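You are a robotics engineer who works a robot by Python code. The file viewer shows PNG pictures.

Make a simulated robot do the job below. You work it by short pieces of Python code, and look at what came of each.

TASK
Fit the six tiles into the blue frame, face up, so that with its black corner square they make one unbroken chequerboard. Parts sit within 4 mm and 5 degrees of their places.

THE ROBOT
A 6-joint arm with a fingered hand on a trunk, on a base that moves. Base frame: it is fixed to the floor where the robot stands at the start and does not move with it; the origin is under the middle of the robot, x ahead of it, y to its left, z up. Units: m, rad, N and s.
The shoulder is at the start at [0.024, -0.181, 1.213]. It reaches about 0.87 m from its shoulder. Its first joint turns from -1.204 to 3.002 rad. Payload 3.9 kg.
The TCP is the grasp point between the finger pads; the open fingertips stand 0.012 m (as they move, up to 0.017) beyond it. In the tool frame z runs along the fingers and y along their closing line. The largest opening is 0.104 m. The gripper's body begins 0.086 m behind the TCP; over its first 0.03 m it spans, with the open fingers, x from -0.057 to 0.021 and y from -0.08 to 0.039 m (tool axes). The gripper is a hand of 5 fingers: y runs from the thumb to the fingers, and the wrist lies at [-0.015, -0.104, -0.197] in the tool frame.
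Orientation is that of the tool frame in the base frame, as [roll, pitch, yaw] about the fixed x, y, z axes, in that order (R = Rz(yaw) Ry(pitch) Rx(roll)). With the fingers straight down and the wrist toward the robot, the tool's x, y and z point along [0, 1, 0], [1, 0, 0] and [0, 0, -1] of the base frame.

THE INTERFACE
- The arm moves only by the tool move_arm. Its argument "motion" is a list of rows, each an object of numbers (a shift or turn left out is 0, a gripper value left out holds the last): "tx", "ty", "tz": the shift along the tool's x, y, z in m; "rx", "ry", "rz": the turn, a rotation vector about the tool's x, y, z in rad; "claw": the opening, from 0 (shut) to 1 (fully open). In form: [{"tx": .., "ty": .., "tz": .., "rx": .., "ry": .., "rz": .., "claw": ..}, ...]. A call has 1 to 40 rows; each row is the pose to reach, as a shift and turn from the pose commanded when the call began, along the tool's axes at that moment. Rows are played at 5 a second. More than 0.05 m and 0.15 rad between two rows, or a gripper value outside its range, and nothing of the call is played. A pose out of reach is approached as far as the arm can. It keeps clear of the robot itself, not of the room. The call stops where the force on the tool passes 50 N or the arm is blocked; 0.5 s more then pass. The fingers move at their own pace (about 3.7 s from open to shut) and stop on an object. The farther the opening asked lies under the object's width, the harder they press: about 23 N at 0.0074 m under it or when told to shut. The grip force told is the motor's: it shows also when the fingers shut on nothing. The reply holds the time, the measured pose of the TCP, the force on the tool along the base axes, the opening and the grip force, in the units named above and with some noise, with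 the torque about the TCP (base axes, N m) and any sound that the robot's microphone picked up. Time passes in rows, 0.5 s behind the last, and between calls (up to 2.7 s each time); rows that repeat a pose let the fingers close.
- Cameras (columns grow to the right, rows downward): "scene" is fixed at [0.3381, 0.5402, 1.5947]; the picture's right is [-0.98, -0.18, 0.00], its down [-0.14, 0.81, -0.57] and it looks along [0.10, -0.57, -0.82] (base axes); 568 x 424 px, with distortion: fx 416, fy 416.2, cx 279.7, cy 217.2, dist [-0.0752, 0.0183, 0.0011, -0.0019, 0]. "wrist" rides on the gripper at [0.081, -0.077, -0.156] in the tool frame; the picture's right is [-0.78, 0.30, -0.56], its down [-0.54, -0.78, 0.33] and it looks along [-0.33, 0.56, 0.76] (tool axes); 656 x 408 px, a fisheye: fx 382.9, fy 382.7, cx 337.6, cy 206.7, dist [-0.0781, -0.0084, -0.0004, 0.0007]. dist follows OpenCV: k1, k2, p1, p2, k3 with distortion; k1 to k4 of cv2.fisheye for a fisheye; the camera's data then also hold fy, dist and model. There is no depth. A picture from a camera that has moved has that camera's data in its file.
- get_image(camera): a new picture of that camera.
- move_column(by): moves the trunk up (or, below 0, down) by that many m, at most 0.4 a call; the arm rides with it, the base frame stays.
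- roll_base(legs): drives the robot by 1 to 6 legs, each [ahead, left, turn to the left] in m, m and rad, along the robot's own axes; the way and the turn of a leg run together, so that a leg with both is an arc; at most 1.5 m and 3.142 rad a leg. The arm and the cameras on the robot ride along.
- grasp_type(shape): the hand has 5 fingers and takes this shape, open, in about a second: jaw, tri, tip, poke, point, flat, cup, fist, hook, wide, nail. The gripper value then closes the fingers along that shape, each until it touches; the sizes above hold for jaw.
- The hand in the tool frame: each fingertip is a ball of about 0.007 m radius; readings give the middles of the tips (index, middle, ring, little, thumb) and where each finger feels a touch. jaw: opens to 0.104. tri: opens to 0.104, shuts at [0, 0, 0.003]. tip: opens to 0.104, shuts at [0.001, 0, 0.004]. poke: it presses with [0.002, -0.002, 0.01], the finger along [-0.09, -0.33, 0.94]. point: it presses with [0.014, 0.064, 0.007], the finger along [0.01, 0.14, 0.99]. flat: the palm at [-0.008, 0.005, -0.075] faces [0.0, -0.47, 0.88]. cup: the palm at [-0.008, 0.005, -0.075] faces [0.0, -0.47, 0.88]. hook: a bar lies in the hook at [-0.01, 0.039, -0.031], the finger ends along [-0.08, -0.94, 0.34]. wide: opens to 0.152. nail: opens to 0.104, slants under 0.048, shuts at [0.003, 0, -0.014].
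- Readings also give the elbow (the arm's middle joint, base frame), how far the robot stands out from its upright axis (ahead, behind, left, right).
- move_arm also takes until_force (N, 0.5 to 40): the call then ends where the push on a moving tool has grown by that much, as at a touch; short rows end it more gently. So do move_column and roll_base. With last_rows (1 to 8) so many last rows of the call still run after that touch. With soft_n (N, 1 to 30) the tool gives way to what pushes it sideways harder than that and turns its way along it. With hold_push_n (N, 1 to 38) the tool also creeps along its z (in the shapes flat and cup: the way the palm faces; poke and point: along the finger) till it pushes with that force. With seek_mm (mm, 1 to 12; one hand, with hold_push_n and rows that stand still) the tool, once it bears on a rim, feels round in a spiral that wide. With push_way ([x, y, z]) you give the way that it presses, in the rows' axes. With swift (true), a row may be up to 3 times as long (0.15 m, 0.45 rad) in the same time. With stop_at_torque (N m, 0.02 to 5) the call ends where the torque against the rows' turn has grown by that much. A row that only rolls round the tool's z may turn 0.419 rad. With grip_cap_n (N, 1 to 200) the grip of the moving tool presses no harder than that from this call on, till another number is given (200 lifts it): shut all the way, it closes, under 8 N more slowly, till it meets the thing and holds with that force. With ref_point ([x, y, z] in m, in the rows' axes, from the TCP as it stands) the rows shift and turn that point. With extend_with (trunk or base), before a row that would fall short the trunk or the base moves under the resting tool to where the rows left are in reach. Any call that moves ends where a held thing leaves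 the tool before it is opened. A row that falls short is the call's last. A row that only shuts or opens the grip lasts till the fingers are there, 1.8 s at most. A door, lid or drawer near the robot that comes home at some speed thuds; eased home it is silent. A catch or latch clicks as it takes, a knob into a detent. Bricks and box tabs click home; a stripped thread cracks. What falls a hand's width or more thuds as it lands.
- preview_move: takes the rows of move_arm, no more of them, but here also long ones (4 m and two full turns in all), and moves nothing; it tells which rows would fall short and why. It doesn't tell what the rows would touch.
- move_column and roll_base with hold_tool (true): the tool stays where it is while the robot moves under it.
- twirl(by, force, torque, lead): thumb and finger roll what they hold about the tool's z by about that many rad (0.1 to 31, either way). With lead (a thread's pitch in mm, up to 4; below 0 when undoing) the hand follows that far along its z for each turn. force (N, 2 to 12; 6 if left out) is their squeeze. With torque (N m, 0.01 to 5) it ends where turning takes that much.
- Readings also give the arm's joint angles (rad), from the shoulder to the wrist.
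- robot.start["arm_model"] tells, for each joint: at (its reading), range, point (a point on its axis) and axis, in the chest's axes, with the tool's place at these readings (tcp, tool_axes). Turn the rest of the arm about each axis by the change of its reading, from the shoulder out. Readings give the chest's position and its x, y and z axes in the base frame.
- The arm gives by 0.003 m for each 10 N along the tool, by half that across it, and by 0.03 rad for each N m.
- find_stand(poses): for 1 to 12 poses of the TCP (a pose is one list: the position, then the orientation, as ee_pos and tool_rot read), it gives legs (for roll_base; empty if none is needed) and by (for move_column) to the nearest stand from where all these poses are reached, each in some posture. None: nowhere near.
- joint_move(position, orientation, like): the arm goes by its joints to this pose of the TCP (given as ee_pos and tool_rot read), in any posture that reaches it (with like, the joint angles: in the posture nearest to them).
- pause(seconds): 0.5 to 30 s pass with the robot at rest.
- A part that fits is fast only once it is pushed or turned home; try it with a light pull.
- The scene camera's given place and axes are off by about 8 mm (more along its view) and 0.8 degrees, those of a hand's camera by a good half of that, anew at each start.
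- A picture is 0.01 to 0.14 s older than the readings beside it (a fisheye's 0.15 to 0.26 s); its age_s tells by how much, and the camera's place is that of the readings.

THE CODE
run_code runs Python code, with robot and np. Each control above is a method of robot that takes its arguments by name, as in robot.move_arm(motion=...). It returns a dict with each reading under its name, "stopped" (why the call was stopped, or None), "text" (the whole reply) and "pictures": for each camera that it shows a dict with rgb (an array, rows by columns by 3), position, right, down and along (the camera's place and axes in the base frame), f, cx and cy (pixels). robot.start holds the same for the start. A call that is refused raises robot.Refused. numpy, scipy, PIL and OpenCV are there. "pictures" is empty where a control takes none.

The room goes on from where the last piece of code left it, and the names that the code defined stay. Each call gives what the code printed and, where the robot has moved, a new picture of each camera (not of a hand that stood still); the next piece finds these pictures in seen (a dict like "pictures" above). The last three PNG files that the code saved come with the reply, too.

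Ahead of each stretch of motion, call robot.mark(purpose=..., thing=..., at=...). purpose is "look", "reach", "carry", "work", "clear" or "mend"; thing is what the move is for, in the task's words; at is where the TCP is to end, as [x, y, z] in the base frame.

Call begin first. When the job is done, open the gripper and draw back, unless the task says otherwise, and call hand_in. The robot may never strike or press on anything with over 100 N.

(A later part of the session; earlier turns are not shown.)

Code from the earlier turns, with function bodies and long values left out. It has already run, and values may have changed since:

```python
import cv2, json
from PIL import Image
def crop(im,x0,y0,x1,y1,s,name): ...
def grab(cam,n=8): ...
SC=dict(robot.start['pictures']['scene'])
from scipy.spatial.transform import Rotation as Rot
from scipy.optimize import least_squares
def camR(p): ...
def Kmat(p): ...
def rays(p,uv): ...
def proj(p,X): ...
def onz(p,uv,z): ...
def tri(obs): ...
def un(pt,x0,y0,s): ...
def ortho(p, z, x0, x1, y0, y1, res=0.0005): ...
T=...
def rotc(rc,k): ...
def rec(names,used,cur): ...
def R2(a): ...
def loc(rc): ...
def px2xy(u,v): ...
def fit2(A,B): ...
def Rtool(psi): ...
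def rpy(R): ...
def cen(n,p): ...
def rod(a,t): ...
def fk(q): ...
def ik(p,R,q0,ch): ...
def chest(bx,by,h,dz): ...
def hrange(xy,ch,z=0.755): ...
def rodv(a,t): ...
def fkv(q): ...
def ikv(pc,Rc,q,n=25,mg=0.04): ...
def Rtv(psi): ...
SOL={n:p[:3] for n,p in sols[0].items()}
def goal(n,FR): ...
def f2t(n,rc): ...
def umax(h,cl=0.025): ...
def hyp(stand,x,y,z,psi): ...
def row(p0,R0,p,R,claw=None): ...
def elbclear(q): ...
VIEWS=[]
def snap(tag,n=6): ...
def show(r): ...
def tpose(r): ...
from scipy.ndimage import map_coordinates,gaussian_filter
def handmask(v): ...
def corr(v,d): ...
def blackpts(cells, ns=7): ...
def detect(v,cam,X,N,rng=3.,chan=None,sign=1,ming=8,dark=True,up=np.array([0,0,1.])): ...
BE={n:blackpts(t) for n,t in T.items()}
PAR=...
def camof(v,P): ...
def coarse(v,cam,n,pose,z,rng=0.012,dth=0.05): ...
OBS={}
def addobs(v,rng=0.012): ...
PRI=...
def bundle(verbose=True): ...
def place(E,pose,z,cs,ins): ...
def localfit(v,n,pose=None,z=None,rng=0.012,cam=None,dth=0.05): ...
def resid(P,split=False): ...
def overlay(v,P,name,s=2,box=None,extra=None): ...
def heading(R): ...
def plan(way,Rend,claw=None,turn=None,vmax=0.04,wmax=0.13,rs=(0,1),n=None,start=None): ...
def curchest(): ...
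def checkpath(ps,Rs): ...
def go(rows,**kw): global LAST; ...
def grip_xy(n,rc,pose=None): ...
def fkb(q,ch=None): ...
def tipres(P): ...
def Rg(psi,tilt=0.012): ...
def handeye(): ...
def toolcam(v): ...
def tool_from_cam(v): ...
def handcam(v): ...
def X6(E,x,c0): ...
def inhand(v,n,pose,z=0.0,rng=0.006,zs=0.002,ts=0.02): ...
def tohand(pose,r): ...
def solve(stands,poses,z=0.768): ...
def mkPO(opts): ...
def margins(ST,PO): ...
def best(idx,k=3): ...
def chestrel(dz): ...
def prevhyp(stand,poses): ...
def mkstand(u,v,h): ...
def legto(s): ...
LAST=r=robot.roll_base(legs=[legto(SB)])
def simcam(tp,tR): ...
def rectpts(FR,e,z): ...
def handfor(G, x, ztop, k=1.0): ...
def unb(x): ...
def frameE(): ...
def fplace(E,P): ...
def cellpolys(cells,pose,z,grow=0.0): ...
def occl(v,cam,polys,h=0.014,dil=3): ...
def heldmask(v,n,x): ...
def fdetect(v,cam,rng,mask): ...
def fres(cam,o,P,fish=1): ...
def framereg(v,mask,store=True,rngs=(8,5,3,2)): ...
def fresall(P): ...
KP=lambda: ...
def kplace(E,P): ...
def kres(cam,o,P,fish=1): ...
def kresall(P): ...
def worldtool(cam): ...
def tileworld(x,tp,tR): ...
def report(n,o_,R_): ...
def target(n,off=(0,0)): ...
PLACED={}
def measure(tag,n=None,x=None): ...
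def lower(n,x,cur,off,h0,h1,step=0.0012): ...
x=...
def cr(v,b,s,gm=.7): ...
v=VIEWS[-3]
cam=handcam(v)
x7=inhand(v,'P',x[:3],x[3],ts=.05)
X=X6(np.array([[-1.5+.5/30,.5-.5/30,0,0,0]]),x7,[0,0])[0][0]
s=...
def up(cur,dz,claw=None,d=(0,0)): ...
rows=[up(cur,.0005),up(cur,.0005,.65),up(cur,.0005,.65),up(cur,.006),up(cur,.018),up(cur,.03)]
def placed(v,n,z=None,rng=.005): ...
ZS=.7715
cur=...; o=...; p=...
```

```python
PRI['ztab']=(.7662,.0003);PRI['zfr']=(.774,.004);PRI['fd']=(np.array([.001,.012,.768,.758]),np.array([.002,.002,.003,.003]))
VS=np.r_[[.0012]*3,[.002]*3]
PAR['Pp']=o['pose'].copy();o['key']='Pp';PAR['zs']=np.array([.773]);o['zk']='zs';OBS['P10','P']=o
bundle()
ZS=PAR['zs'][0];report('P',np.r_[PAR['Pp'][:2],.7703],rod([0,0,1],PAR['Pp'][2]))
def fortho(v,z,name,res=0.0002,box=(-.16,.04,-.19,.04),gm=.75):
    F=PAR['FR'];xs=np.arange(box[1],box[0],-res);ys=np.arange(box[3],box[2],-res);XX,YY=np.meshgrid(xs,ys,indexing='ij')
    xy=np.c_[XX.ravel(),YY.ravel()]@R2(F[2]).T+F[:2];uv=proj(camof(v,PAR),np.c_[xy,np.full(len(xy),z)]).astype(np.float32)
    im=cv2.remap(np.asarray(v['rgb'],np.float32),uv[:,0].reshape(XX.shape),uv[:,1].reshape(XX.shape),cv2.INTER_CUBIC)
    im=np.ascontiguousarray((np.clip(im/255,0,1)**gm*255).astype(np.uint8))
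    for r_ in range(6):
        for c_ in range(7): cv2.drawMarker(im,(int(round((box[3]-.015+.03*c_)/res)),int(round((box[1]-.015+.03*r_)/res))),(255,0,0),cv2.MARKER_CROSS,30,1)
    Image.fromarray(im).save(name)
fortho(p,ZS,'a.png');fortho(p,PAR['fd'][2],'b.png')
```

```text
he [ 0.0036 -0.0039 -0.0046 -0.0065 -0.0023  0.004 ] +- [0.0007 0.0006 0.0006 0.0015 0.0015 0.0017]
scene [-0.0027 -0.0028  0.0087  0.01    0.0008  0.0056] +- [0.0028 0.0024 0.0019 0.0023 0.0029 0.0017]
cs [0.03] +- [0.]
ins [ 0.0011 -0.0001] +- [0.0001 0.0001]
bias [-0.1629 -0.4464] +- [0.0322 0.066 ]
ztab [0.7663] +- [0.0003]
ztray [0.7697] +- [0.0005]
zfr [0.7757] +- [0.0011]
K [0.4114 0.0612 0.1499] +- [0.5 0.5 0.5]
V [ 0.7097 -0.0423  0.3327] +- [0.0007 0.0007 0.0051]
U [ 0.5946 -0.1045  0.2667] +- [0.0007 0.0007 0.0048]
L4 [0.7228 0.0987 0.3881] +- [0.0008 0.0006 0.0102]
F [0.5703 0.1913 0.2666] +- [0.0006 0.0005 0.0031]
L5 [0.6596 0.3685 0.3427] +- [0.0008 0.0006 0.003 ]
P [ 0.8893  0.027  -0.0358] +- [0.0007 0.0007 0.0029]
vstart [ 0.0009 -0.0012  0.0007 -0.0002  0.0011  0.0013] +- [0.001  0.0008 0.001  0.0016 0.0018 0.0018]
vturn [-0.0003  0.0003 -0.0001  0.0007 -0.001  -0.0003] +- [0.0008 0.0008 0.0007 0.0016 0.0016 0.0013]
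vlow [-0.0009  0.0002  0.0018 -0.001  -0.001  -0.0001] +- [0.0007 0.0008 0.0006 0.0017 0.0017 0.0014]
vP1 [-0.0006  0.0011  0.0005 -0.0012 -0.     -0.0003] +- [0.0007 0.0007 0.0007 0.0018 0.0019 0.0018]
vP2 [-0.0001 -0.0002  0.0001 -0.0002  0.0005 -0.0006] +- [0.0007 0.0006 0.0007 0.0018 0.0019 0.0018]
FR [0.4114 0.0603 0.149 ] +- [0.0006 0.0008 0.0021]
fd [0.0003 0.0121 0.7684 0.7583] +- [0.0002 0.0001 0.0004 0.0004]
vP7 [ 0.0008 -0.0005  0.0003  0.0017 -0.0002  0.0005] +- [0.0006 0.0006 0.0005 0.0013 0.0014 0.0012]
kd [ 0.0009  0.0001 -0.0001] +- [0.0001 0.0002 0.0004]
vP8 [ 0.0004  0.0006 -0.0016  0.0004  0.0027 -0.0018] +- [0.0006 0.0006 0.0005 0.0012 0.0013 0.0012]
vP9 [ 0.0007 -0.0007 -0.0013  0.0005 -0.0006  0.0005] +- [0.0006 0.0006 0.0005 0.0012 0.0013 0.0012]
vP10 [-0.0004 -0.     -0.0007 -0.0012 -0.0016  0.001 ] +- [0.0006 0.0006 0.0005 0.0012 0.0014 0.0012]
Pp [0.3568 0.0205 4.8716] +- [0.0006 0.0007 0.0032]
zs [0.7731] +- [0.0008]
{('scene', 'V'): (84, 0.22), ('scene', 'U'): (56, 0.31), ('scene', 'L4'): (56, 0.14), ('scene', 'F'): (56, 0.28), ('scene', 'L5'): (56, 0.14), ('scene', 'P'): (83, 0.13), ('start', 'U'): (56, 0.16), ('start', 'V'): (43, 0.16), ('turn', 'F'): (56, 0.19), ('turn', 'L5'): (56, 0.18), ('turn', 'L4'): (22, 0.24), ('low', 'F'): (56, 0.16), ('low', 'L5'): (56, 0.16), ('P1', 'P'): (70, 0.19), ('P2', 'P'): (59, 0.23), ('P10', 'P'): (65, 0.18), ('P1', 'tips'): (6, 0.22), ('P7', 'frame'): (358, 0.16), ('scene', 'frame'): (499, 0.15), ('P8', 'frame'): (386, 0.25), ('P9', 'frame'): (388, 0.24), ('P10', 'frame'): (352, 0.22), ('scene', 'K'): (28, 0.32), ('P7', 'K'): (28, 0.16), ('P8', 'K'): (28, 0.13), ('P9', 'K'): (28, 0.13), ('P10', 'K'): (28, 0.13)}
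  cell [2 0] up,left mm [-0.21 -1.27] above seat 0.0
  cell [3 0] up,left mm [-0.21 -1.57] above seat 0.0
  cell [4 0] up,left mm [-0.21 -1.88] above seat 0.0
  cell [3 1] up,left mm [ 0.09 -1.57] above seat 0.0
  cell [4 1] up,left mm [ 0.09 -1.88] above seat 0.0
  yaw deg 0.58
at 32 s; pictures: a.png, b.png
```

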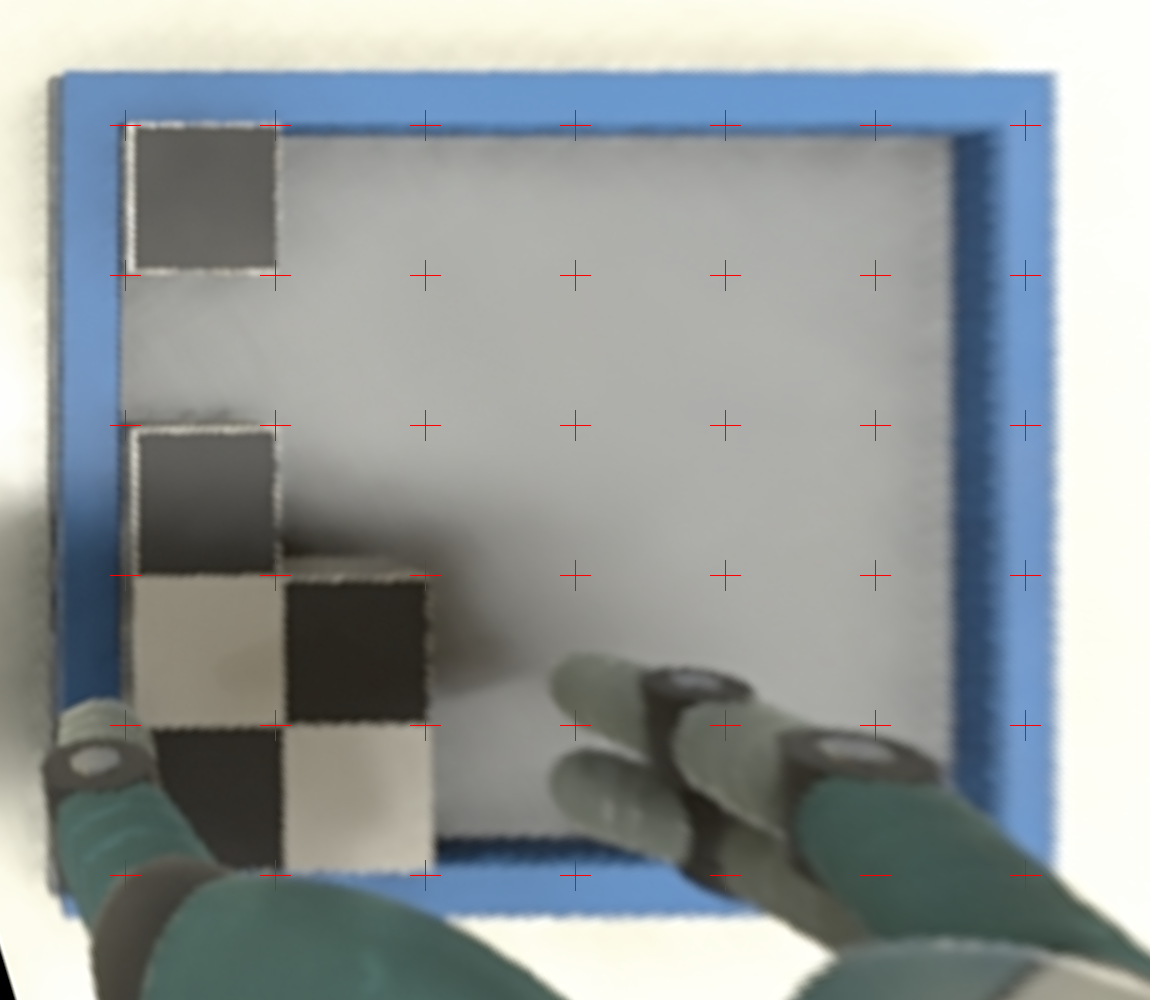

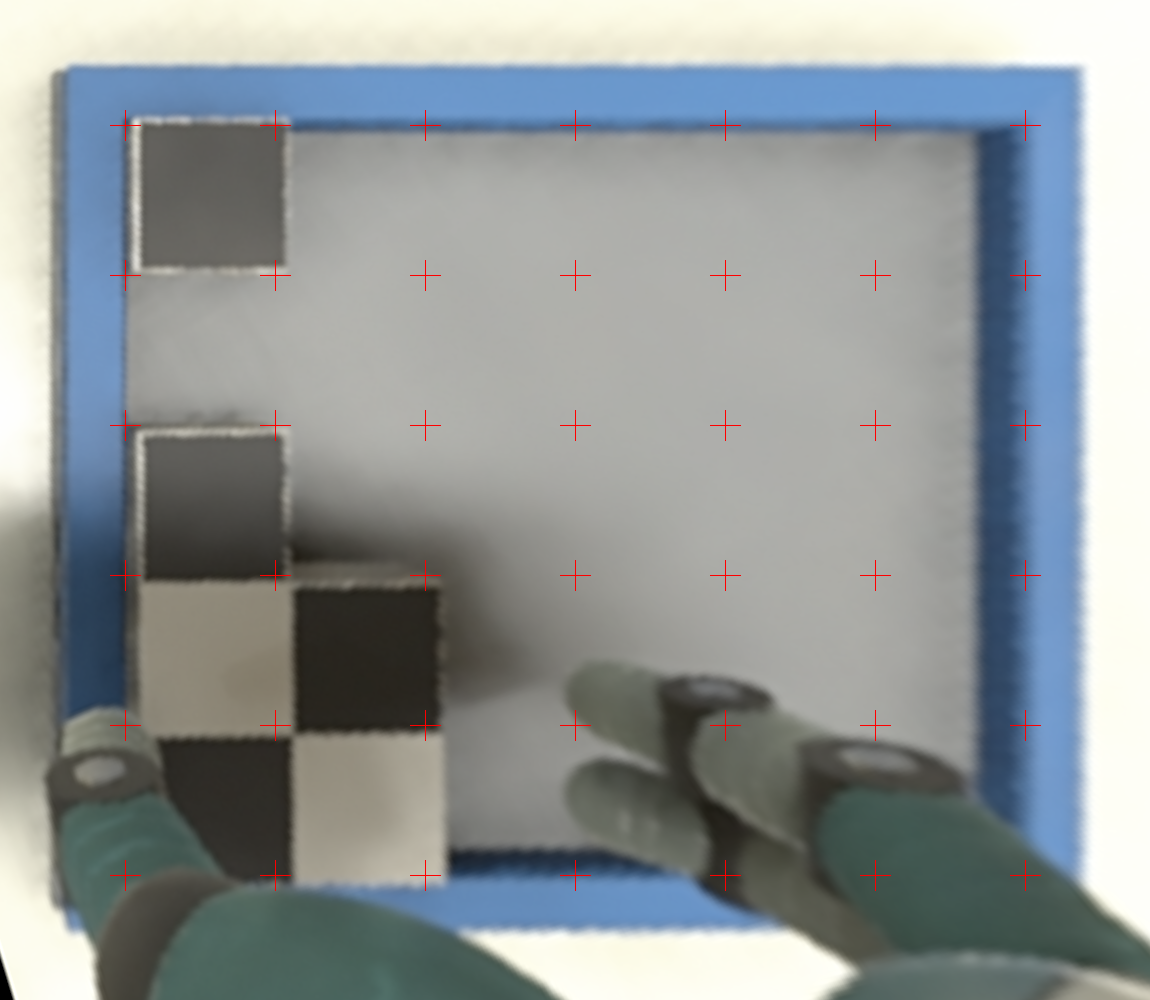

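```python
ZS=0.7741;ZW=PAR['fd'][2]
def report(n,o_,R_):
    G=goal(n,PAR['FR']);F=PAR['FR'];s=''
    for rc in T[n]:
        w=o_+R_@np.r_[loc(rc),0];gxy=G[:2]+R2(G[2])@loc(rc);fc=np.round(-R2(-F[2])@(gxy-F[:2])/.03).astype(int);e=R2(-F[2])@(w[:2]-gxy)*1e3
        s+=' (%d,%d): up %.1f left %.1f h %.1f |'%(fc[0],fc[1],e[0],e[1],(w[2]-ZS)*1e3)
    print(' ',n,s,'yaw',np.degrees((np.arctan2(R_[1,0],R_[0,0])-G[2]+np.pi)%(2*np.pi)-np.pi).round(2))
def fw(xf,yf,z): F=PAR['FR'];return np.r_[F[:2]+R2(F[2])@[xf,yf],z]
cur=worldtool(camof(p,PAR));tips=np.array(LAST['fingertips']);fm=tips[:2].mean(0)
R=Rg(PAR['FR'][2]-np.pi/2,-0.135);print('thumb z',(fw(0,0,.769)-R@fm+R@tips[4])[2])
at=lambda a,b,z:fw(a,b,z)-R@fm
robot.mark(purpose='work',thing='P-shaped tile',at=list(map(float,at(-.0985,-.049,.769))))
rows,ps,Rs=plan([at(-.0965,-.058,.785),at(-.0965,-.057,.769)],R,start=cur,n=5,rs=(0,.7))
rows+=[row(*cur,at(-.0965-.002*s,-.057+.008*s,.769),R) for s in (.25,.45,.6,.75,.88,1)]
if go(rows,until_force=3): PLACED['P']=PAR['Pp'].copy();p,_,cur=measure('P11');o=placed(p,'P');crop(p['rgb'],60,130,420,408,3,'a.png')
```

```text
thumb z 0.7803220694709982
{'stopped': None, 'time': 35.2, 'ee_pos': [0.3149, 0.0352, 0.7788], 'tool_rot': [-3.009, 0.003, 0.145], 'contact_force': [0.2, -2.9, -0.5], 'finger_gap': 0.07, 'grasp_force': 0.1, 'joint angles': [-0.728, 0.384, 0.0, 2.044, -0.026, -1.695, 2.48]}
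tips [[0.0087, 0.0415, 0.0035], [-0.009, 0.0421, 0.0042], [0.0001, -0.0412, 0.0034]] {'touch': [[0.0084, 0.0367, 0.0048], [-0.0095, 0.0377, 0.0044], None, None, None], "joints allow a turn about the tool's z of": [0.524, -1.396]}
view [ 0.0006 -0.      0.0005  0.0011  0.0026  0.0016] 332 0.25 tool [0.3167 0.0356 0.7783] [-3.0113  0.0022  0.1459]
P edges 61 rms 0.26 free z,tilt [ 0.7729 -0.0055  0.002 ]
  P  (2,0): up 0.1 left -0.1 h -3.8 | (3,0): up 0.1 left -0.2 h -3.8 | (4,0): up 0.1 left -0.2 h -3.8 | (3,1): up 0.2 left -0.2 h -3.8 | (4,1): up 0.2 left -0.2 h -3.8 | yaw 0.08
at 35 s; pictures: scene, wrist, a.png
```

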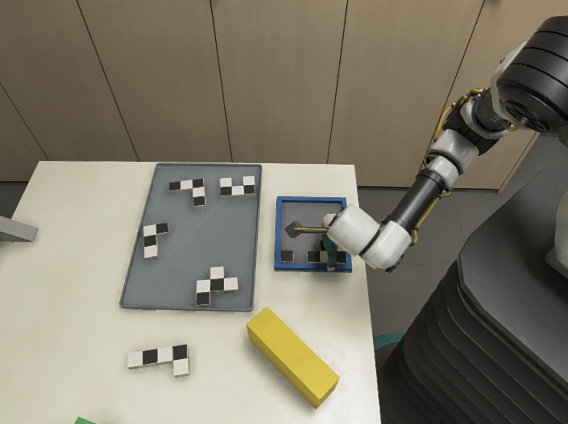

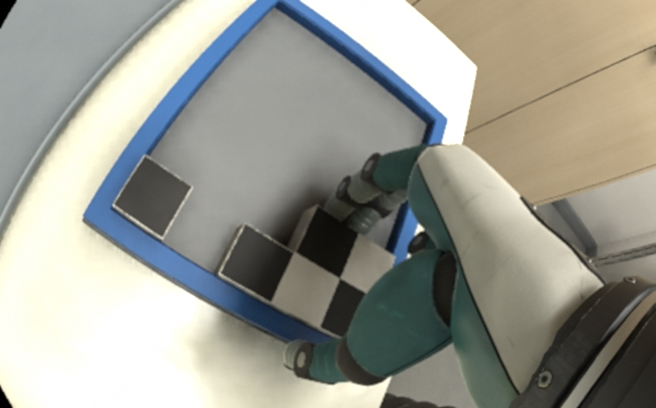

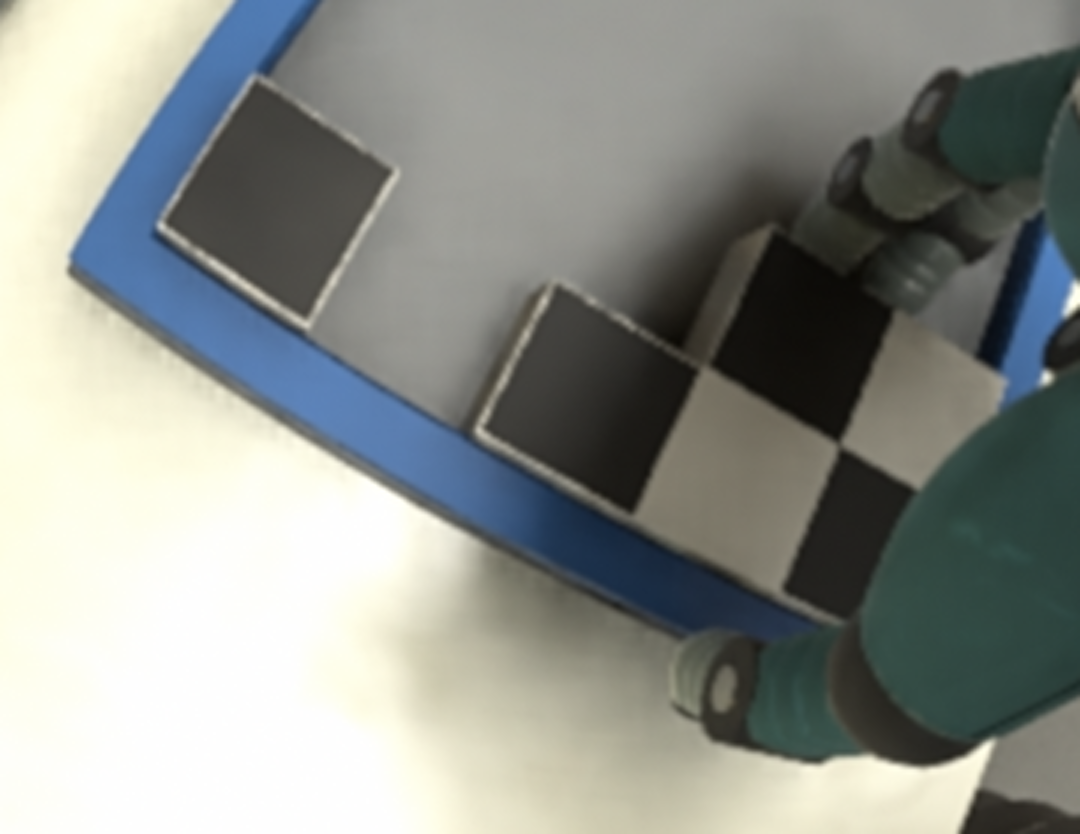

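```python
PLACED['P']=o['pose'].copy()
def prof(v,pose,z,c,n,half=0.009,rng=0.004,cam=None):
    cam=cam or camof(v,PAR);s=np.arange(-rng,rng+1e-9,0.0001);t=np.linspace(-half,half,60);n=np.array(n,float);tt=np.array([-n[1],n[0]])
    xy=(np.array(c)+s[:,None,None]*n+t[None,:,None]*tt).reshape(-1,2)@R2(pose[2]).T+pose[:2];u=proj(cam,np.c_[xy,np.full(len(xy),z)])
    return s*1e3,np.stack([map_coordinates(v['rgb'][...,k],[u[:,1],u[:,0]],order=3).reshape(len(s),-1).mean(1) for k in range(3)],1)
def plots(items,name,nc=4):
    W,H=320,220;im=np.full((H*((len(items)+nc-1)//nc),W*nc,3),255,np.uint8)
    for i,(t,(s,pr)) in enumerate(items):
        x0=(i%nc)*W;y0=(i//nc)*H;X=x0+10+(s-s[0])/(s[-1]-s[0])*(W-20);lo,hi=pr.min(),pr.max()
        for k in range(int(np.ceil(s[0])),int(s[-1]+.01)+1): xx=int(np.interp(k,s,X));cv2.line(im,(xx,y0+20),(xx,y0+H-5),(0,0,0) if k==0 else (210,210,210))
        for k,c in enumerate([(255,0,0),(0,160,0),(0,0,255)]): cv2.polylines(im,[np.c_[X,y0+H-10-(pr[:,k]-lo)/(hi-lo)*(H-35)].astype(np.int32)],False,c,1,cv2.LINE_AA)
        cv2.putText(im,t+' %d-%d'%(lo,hi),(x0+8,y0+14),0,.45,(0,0,0),1,cv2.LINE_AA)
    Image.fromarray(im).save(name)
G=goal('P',PAR['FR']);PF=np.r_[0,0,o['pose'][2]-G[2]+PAR['FR'][2]];PF[:2]=o['pose'][:2]-R2(PF[2])@loc(SOL['P'][1:])
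F_=PAR['FR'];zf=PAR['fd'][3];z=0.7735
it=[('P white right',prof(p,PF,z,loc((4,1.5)),(0,-1),.006)),('P white bottom',prof(p,PF,z,loc((4.5,1.1)),(-1,0),.005)),('P w->b c.5',prof(p,PF,z,loc((3,.5)),(0,-1))),('P b->w c.5',prof(p,PF,z,loc((4,.5)),(0,-1))),
('P black left',prof(p,PF,z,loc((2,-.5)),(0,1))),('P black right',prof(p,PF,z,loc((2,.5)),(0,-1))),('P black top',prof(p,PF,z,loc((1.5,0)),(1,0))),('P white left',prof(p,PF,z,loc((2.9,-.5)),(0,1),.006)),
('K left',prof(p,F_,z,loc((0,-.5)),(0,1))),('K right',prof(p,F_,z,loc((0,.5)),(0,-1))),('K top',prof(p,F_,z,loc((-.5,0)),(1,0))),('K bottom',prof(p,F_,z,loc((.5,0)),(-1,0))),
('wall left in',prof(p,F_,ZW,loc((1,-.5)),(0,1))),('wall right in',prof(p,F_,ZW,loc((3,5.5)),(0,-1),.03)),('wall top in',prof(p,F_,ZW,loc((-.5,2)),(1,0),.03)),('wall bot in',prof(p,F_,ZW,loc((4.5,2.2)),(-1,0),.008)),
('wall left out',prof(p,F_,ZW,loc((1,-.9)),(0,1))),('wall right out',prof(p,F_,ZW,loc((3,5.9)),(0,-1),.03)),('wall top out',prof(p,F_,ZW,loc((-.9,2)),(1,0),.03)),('wall bot out',prof(p,F_,ZW,loc((4.9,2.2)),(-1,0),.008))]
plots(it,'a.png')
```

```text
at 35 s; pictures: a.png
```

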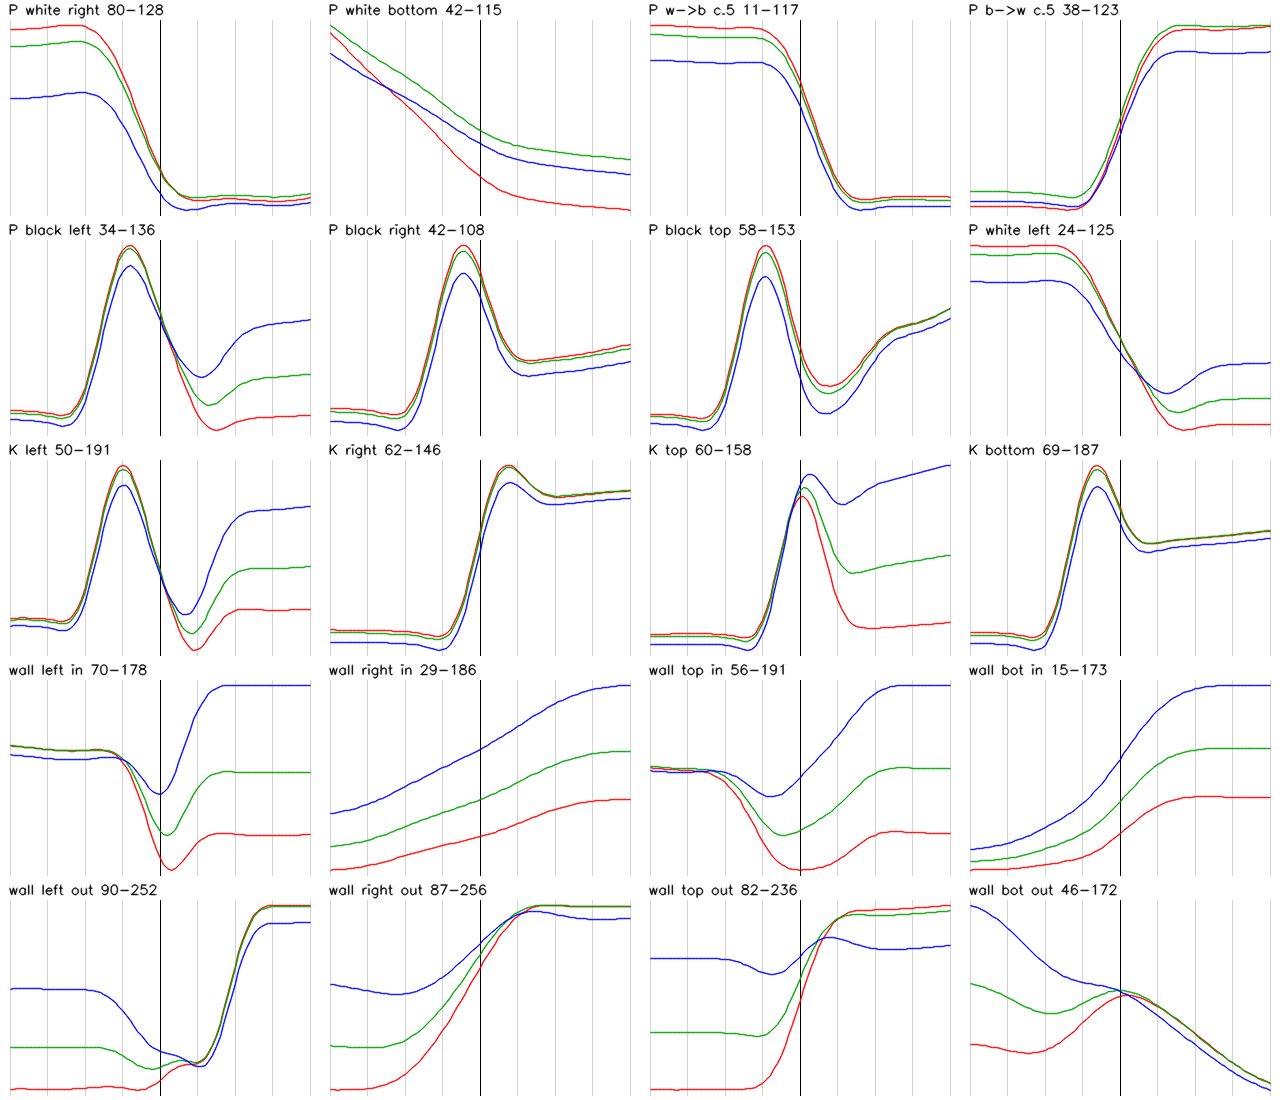

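```python
cT,cL,cS=camof(VIEWS[1],PAR),camof(VIEWS[2],PAR),camof(SC,PAR)
for a,b in [((223,402),(245,152)),((143,514),(66,352)),((163,549),(132,454)),((221,465),(235,322))]:
    print(tri([(cT,un(a,0,0,2)),(cL,un(b,0,0,2))]))
zb=0.812
print(onz(cS,[un(q,80,150,4) for q in [(747,626),(667,698),(1040,912)]],zb).round(3))
print(tri([(cT,un((247,601),0,0,2)),(cL,un((259,527),0,0,2))]))
w=dict(cS);Image.fromarray(ortho(w,.762,0.44,0.82,-0.22,0.27,0.0004)).save('a.png')
g=grip_xy('L5',(2.95,2));R=Rg(PAR['L5'][2]);print(g)
rows,ps,Rs=plan([cur[0]+[0.002,-0.004,0.02],[0.37,0.03,0.82],[0.53,0.13,0.835],[0.575,0.28,0.825],[g[0],g[1],0.80]],R,claw=0.42,start=cur,rs=(0.05,.95),vmax=.045);checkpath(ps,Rs);print(len(rows),ps.round(3))
print(robot.preview_move(motion=rows)['text'])
```

```text
(array([0.45704753, 0.25301444, 0.84165527]), [array([ 0., -0.]), array([-0.,  0.])])
(array([0.42693507, 0.21139054, 0.84177053]), [array([ 0.1, -0.2]), array([-0.3,  0.4])])
(array([0.42598002, 0.21433392, 0.75006352]), [array([-0.2,  0.6]), array([ 0.4, -0.9])])
(array([0.45645637, 0.25851557, 0.7403863 ]), [array([-0.1,  0. ]), array([ 0.2, -0.1])])
[[0.428 0.204 0.812]
 [0.459 0.248 0.812]
 [0.27  0.319 0.812]]
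(array([0.46629193, 0.18434873, 0.83805379]), [array([ 0.3, -0.5]), array([-0.6,  1. ])])
[0.57431119 0.33962286]
q min [-0.79  0.26  1.37 -0.08 -1.72  0.57  0.  ] max [ 0.143  0.772  2.133  0.16  -0.941  2.533  0.   ] end [ 0.14  0.26  1.37 -0.08 -0.94  0.57  0.  ]
24 [[0.317 0.034 0.786]
 [0.318 0.032 0.795]
 [0.322 0.031 0.803]
 [0.335 0.031 0.811]
 [0.356 0.03  0.817]
 [0.377 0.03  0.821]
 [0.399 0.034 0.824]
 [0.423 0.043 0.827]
 [0.449 0.056 0.83 ]
 [0.475 0.074 0.832]
 [0.499 0.094 0.834]
 [0.519 0.114 0.835]
 [0.533 0.135 0.835]
 [0.545 0.158 0.834]
 [0.556 0.185 0.833]
 [0.564 0.212 0.832]
 [0.57  0.238 0.83 ]
 [0.574 0.261 0.827]
 [0.575 0.281 0.825]
 [0.575 0.299 0.82 ]
 [0.575 0.313 0.814]
 [0.575 0.325 0.808]
 [0.575 0.334 0.803]
 [0.574 0.34  0.8  ]]
every row is in reach
fingertips at the last pose, as now bent (base frame): [[0.609, 0.364, 0.796], [0.615, 0.347, 0.796], [0.574, 0.315, 0.854], [0.577, 0.305, 0.861], [0.533, 0.327, 0.796]]
at 35 s; pictures: scene, wrist, a.png
```

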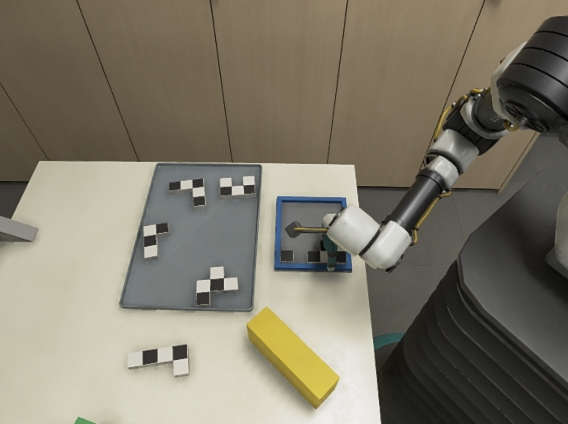

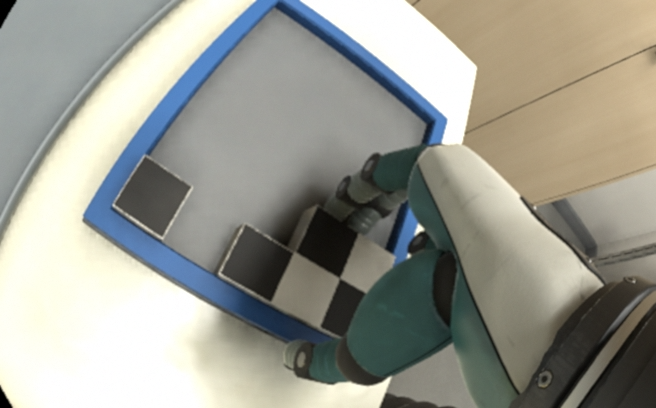

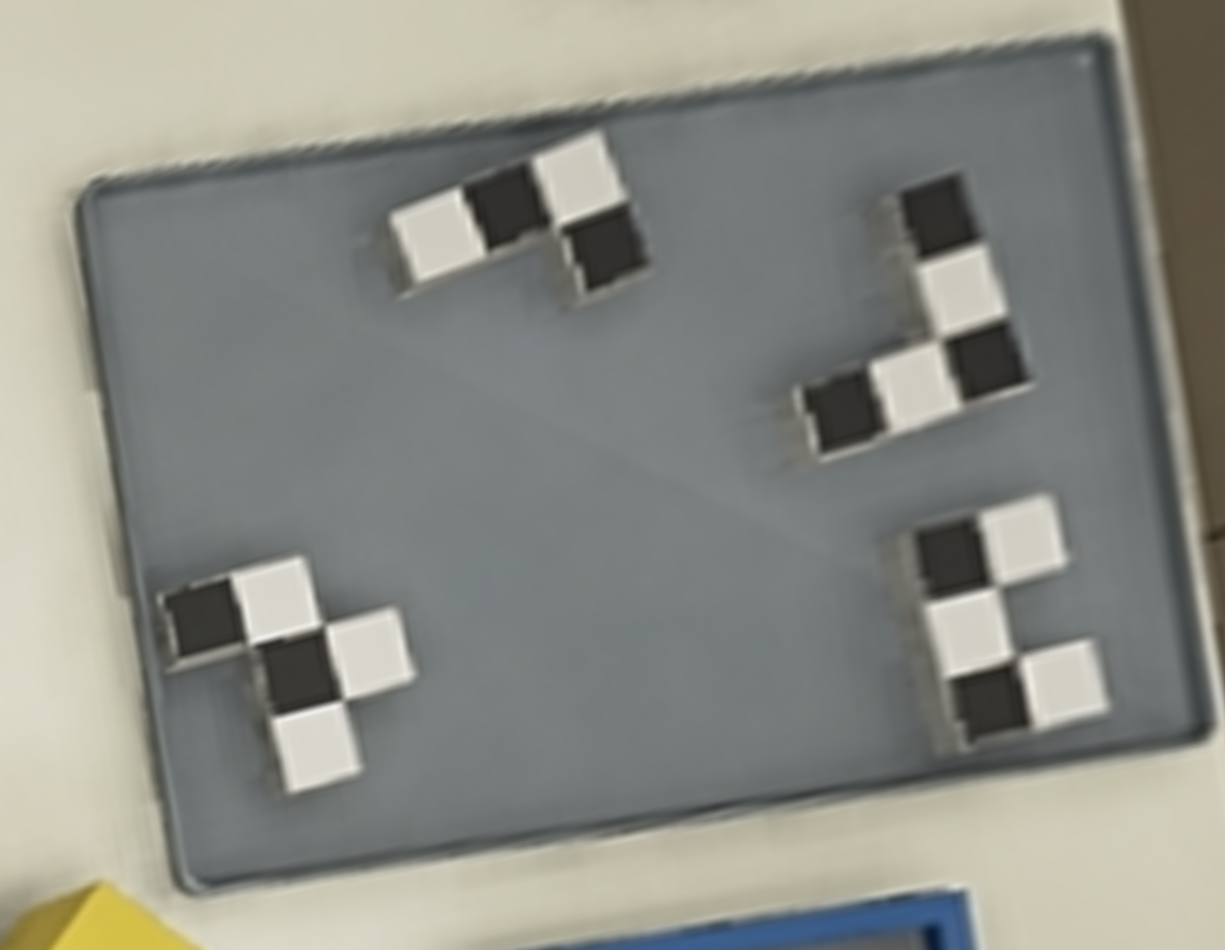

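```python
def clawfrom(rows,i,c):
    for r_ in rows[i:]: r_['claw']=c
    return rows
rows,ps,Rs=plan([cur[0]+[0.001,-0.005,0.003],cur[0]+[0.004,-0.008,0.022],[0.38,0.03,0.822],[0.53,0.13,0.835],[0.575,0.28,0.825],[g[0],g[1],0.795]],R,start=cur,rs=(0.06,.95),vmax=.045,wmax=.145)
rows=[up(cur,0,None,(0.0005,-0.003))]+rows;clawfrom(rows,6,0.42)
robot.mark(purpose='reach',thing='long L-shaped tile',at=[float(g[0]),float(g[1]),0.764])
if go(rows): p=snap('L1');crop(p['rgb'],0,0,656,408,2,'a.png');p['objs']=['L5'];addobs(p,.006);bundle(False);print(PAR['L5'],PAR['vL1'],PAR['he']);x=inhand(p,'L5',tohand(PAR['L5'],LAST),.7662-LAST['ee_pos'][2])
```

```text
{'stopped': None, 'time': 40.8, 'ee_pos': [0.5735, 0.3425, 0.7945], 'tool_rot': [3.128, 0.005, 1.913], 'contact_force': [0.4, -0.2, -0.3], 'finger_gap': 0.0432, 'grasp_force': 0.0, 'joint angles': [0.134, 0.246, 0.0, 1.375, -0.105, -0.937, 0.583]}
tips [[0.0091, 0.0284, 0.0038], [-0.0088, 0.0292, 0.0044], [-0.0008, -0.03, 0.003]] {"joints allow a turn about the tool's z of": [1.745, -1.745]}
[0.65973917 0.36816245 0.34140063] [-0.00049517  0.00028902  0.00009416  0.00005792 -0.00074862 -0.00040634] [ 0.0031298  -0.00370591 -0.00439545 -0.00652217 -0.00147322  0.00468091]
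L1 in hand [ 0.0913 -0.0063 -0.0083 -0.0286  0.0026  0.0066] +- [0.0008 0.0009 0.0066 0.0018 0.0173 0.0144] 13 0.07
at 41 s; pictures: scene, wrist, a.png
```

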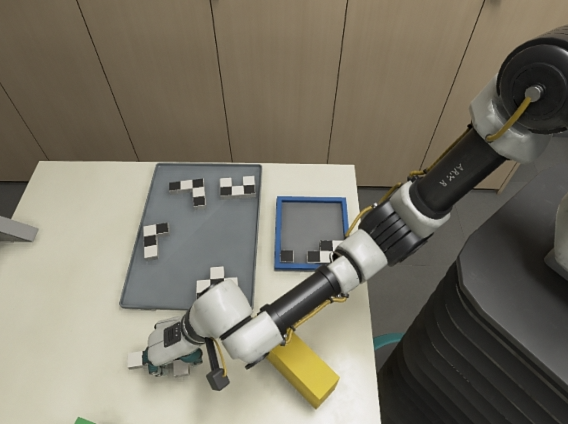

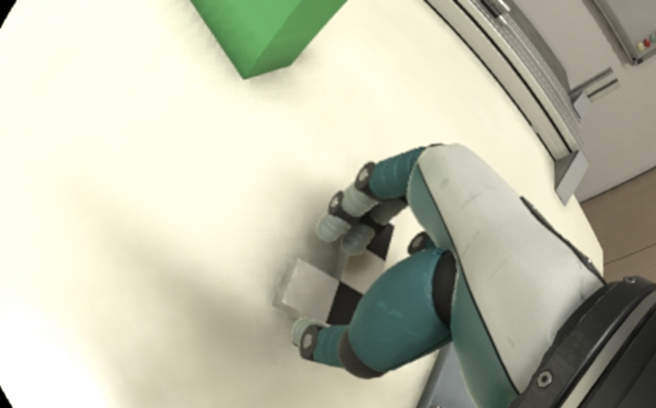

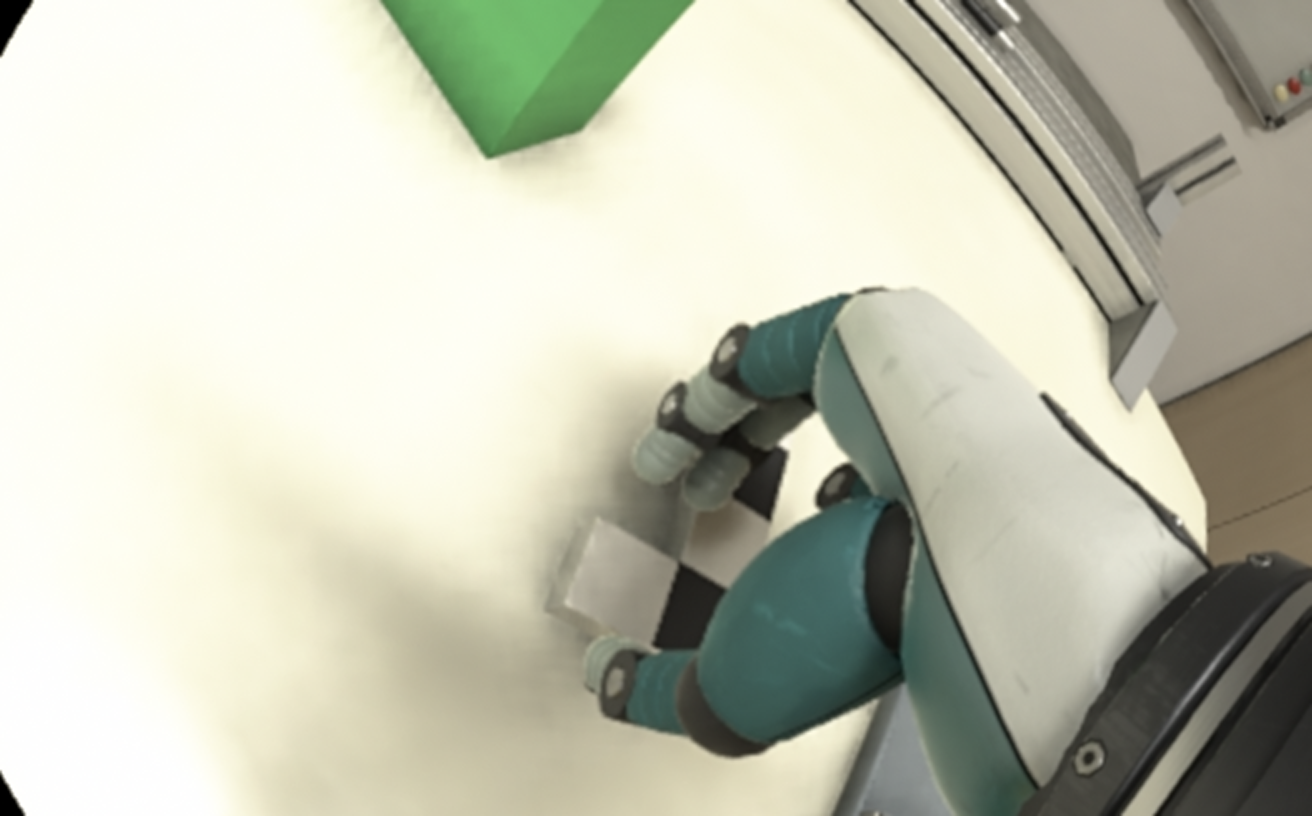

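```python
def handmask(v):
    m=np.zeros(v['rgb'].shape[:2],np.uint8)
    if v['model']!='fisheye': return v.get('mask',m)
    cv2.fillPoly(m,[np.array([(656,272),(600,280),(575,245),(528,192),(512,192),(468,141),(425,141),(404,170),(404,258),(380,278),(355,320),(355,385),(400,375),(452,345),(470,408),(656,408)])],1)
    t=proj(toolcam(v),np.array(v['r']['fingertips'])[[0,1,4]]);f=lambda a:tuple(int(round(x)) for x in a)
    cv2.line(m,f(t[0]),f(t[0]+[10,-24]),1,28);cv2.line(m,f(t[0]+[14,-22]),(375,180),1,34);cv2.line(m,(375,180),(425,165),1,42)
    cv2.line(m,f(t[1]),f(t[1]+[14,-20]),1,28);cv2.line(m,f(t[1]+[14,-20]),(410,190),1,28)
    cv2.line(m,f(t[2]),f(t[2]+[8,8]),1,36);cv2.line(m,f(t[2]+[8,8]),(360,352),1,44)
    c=gaussian_filter(v['rgb'],(.7,.7,0));teal=((c[...,1]-c[...,0])>.2*c[...,1]+2)&(c[...,2]<1.22*c[...,1])&(c[...,2]>.8*c[...,1]);teal[:,:290]=0;teal[:140]=0
    return m|cv2.dilate(cv2.morphologyEx(teal.astype(np.uint8),cv2.MORPH_OPEN,np.ones((4,4),np.uint8)),np.ones((7,7),np.uint8))
for n in T: BE[n]=blackpts(T[n],11)
p.pop('m');addobs(p,.003);bundle(False);cur=worldtool(camof(p,PAR))
g=grip_xy('L5',(2.95,2));print(cur[0],g,R2(-PAR['L5'][2])@(g-cur[0][:2]),heading(cur[1]),len(OBS['L1','L5']['E']))
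w=dict(p);w['rgb']=p['rgb']*(1+.0)+p['m'][...,None]*[0,0,60.]
out=np.concatenate([np.linspace(X[i],X[(i+1)%4],12) for X in cellpolys([(3,0)],PAR['L5'],.7662,-.0005) for i in range(4)])
overlay(w,PAR,'a.png',6,(255,180,425,370),out)
```

```text
[0.5726795  0.34256943 0.79319556] [0.57448115 0.33949562] [ 0.0006715  -0.00349904] 0.3433611418751735 36
at 41 s; pictures: a.png
```

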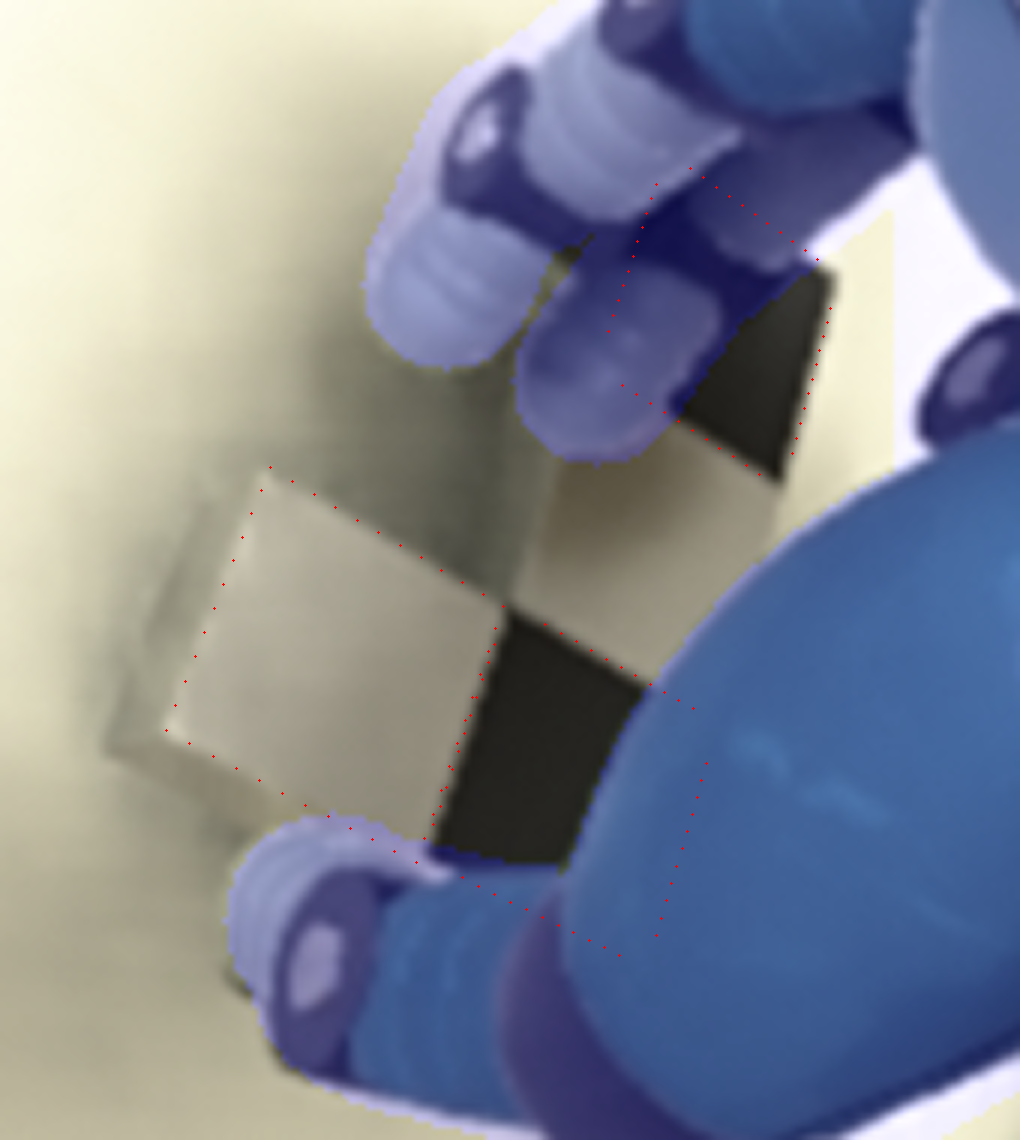

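```python
g=grip_xy('L5',(2.94,2));R=Rg(PAR['L5'][2],0.015)
rows,ps,Rs=plan([[g[0],g[1],0.783],[g[0],g[1],0.7648]],R,start=cur,vmax=0.006)
if go(rows,until_force=3):
    p=snap('L2');p['objs']=['L5'];addobs(p,.004);bundle(False);cur=worldtool(camof(p,PAR));g=grip_xy('L5',(2.94,2))
    print(cur[0],R2(-PAR['L5'][2])@(g-cur[0][:2]),len(OBS['L2','L5']['E']));overlay(p,PAR,'a.png',6,(255,180,425,370),out)
```

```text
{'stopped': None, 'time': 42.7, 'ee_pos': [0.5748, 0.3385, 0.7653], 'tool_rot': [3.129, -0.005, 1.912], 'contact_force': [-0.1, 0.2, -0.2], 'finger_gap': 0.0432, 'grasp_force': 0.0, 'joint angles': [0.147, 0.241, 0.0, 1.264, -0.11, -0.834, 0.595]}
tips [[0.0091, 0.0284, 0.0038], [-0.0088, 0.0292, 0.0044], [-0.0008, -0.03, 0.003]] {"joints allow a turn about the tool's z of": [1.571, -1.571]}
[0.57369235 0.33750152 0.76525862] [0.00154585 0.00191723] 23
at 43 s; pictures: scene, wrist, a.png
```

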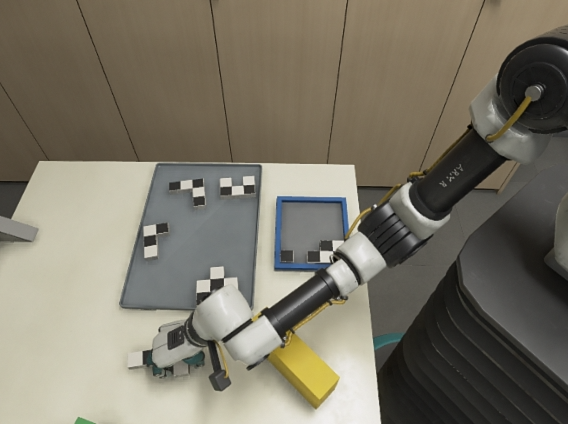

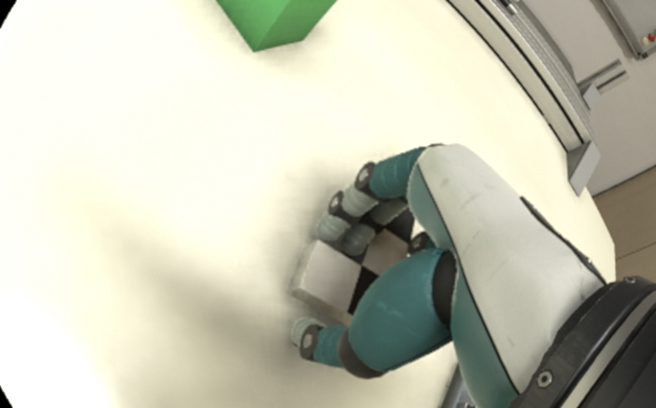

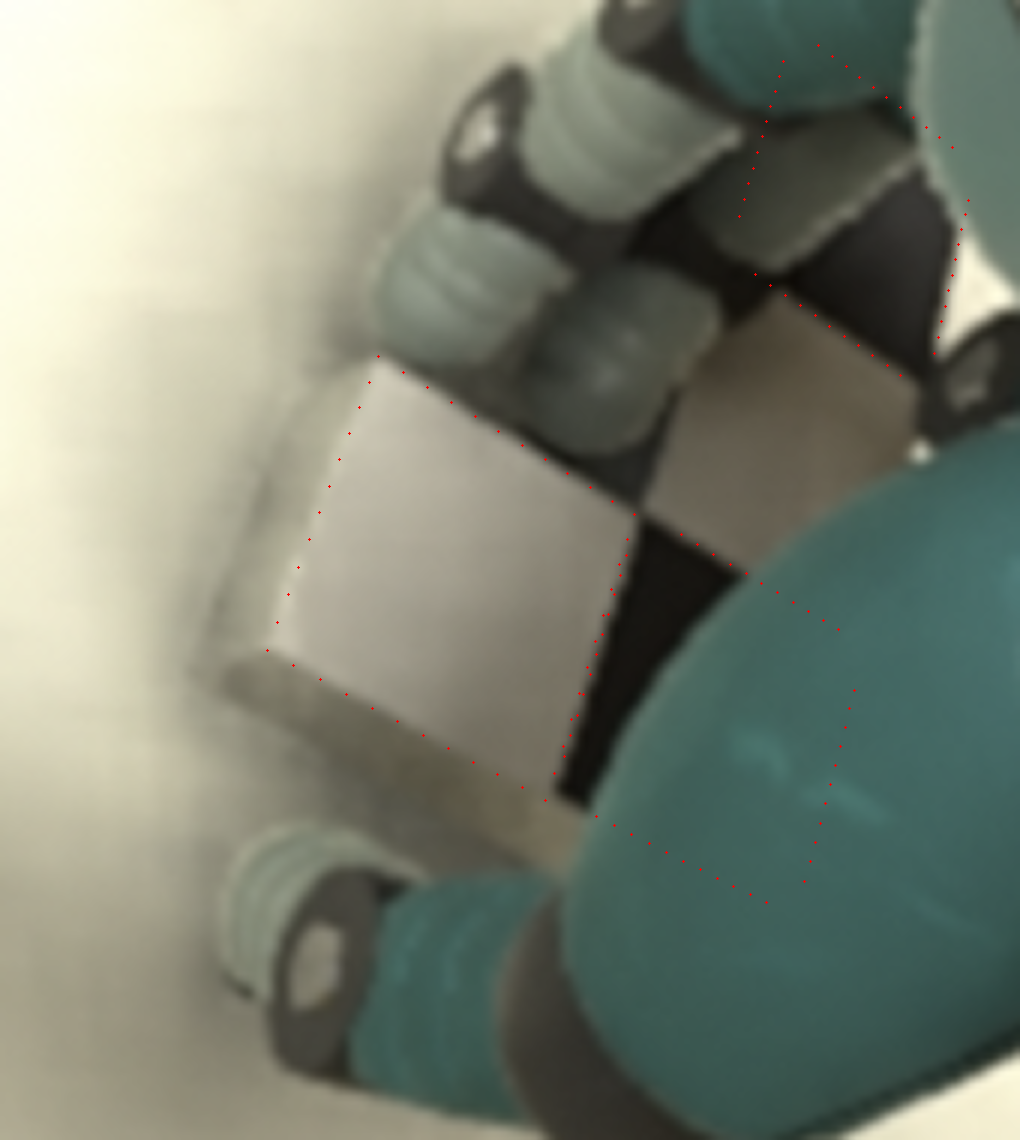

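```python
b={'ty':0.002,'tx':0.0003}
rows=[dict(b,claw=0.34),dict(b,claw=0.12),dict(b,claw=0.12)]
if go(rows,grip_cap_n=12):
    p=snap('L3')
    if LAST['grasp_force']>6 and LAST['finger_gap']>0.02:
        robot.mark(purpose='carry',thing='long L-shaped tile',at=list(map(float,fw(-.058,-.06,.773))))
        go([{'tz':-0.004},{'tz':-0.012},{'tz':-0.02}]);p=snap('L4')
    Image.fromarray(np.hstack([cr(v,(275,190,415,370),5) for v in VIEWS[-2:]])).save('a.png');crop(grab('scene')['rgb'],110,310,230,400,8,'b.png')
```

```text
{'stopped': None, 'time': 44.4, 'ee_pos': [0.5763, 0.3386, 0.7649], 'tool_rot': [3.129, -0.005, 1.912], 'contact_force': [0.2, -0.2, 0.1], 'finger_gap': 0.0263, 'grasp_force': 12.0, 'joint angles': [0.152, 0.241, 0.0, 1.257, -0.11, -0.833, 0.593]}
tips [[0.0092, 0.0192, 0.005], [-0.009, 0.0204, 0.003], [0.0002, -0.02, 0.0029]] {'mean force': [-0.27, 0.16, 0.07], 'touch': [[0.0089, 0.0154, 0.0046], [-0.0088, 0.015, 0.003], None, None, [-0.0002, -0.0144, 0.0026]], "joints allow a turn about the tool's z of": [1.571, -1.571]}
{'stopped': None, 'time': 45.4, 'ee_pos': [0.5755, 0.338, 0.7857], 'tool_rot': [3.129, -0.005, 1.912], 'contact_force': [0.4, 0.2, 0.3], 'finger_gap': 0.0262, 'grasp_force': 12.1, 'joint angles': [0.136, 0.255, 0.0, 1.344, -0.091, -0.904, 0.585]}
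tips [[0.0092, 0.0192, 0.005], [-0.009, 0.0204, 0.003], [0.0005, -0.0199, 0.0019]] {'touch': [[0.009, 0.0151, 0.0042], [-0.0094, 0.0147, 0.0025], None, None, [-0.0003, -0.0137, 0.0018]], "joints allow a turn about the tool's z of": [1.745, -1.745]}
at 45 s; pictures: scene, wrist, a.png, b.png
```

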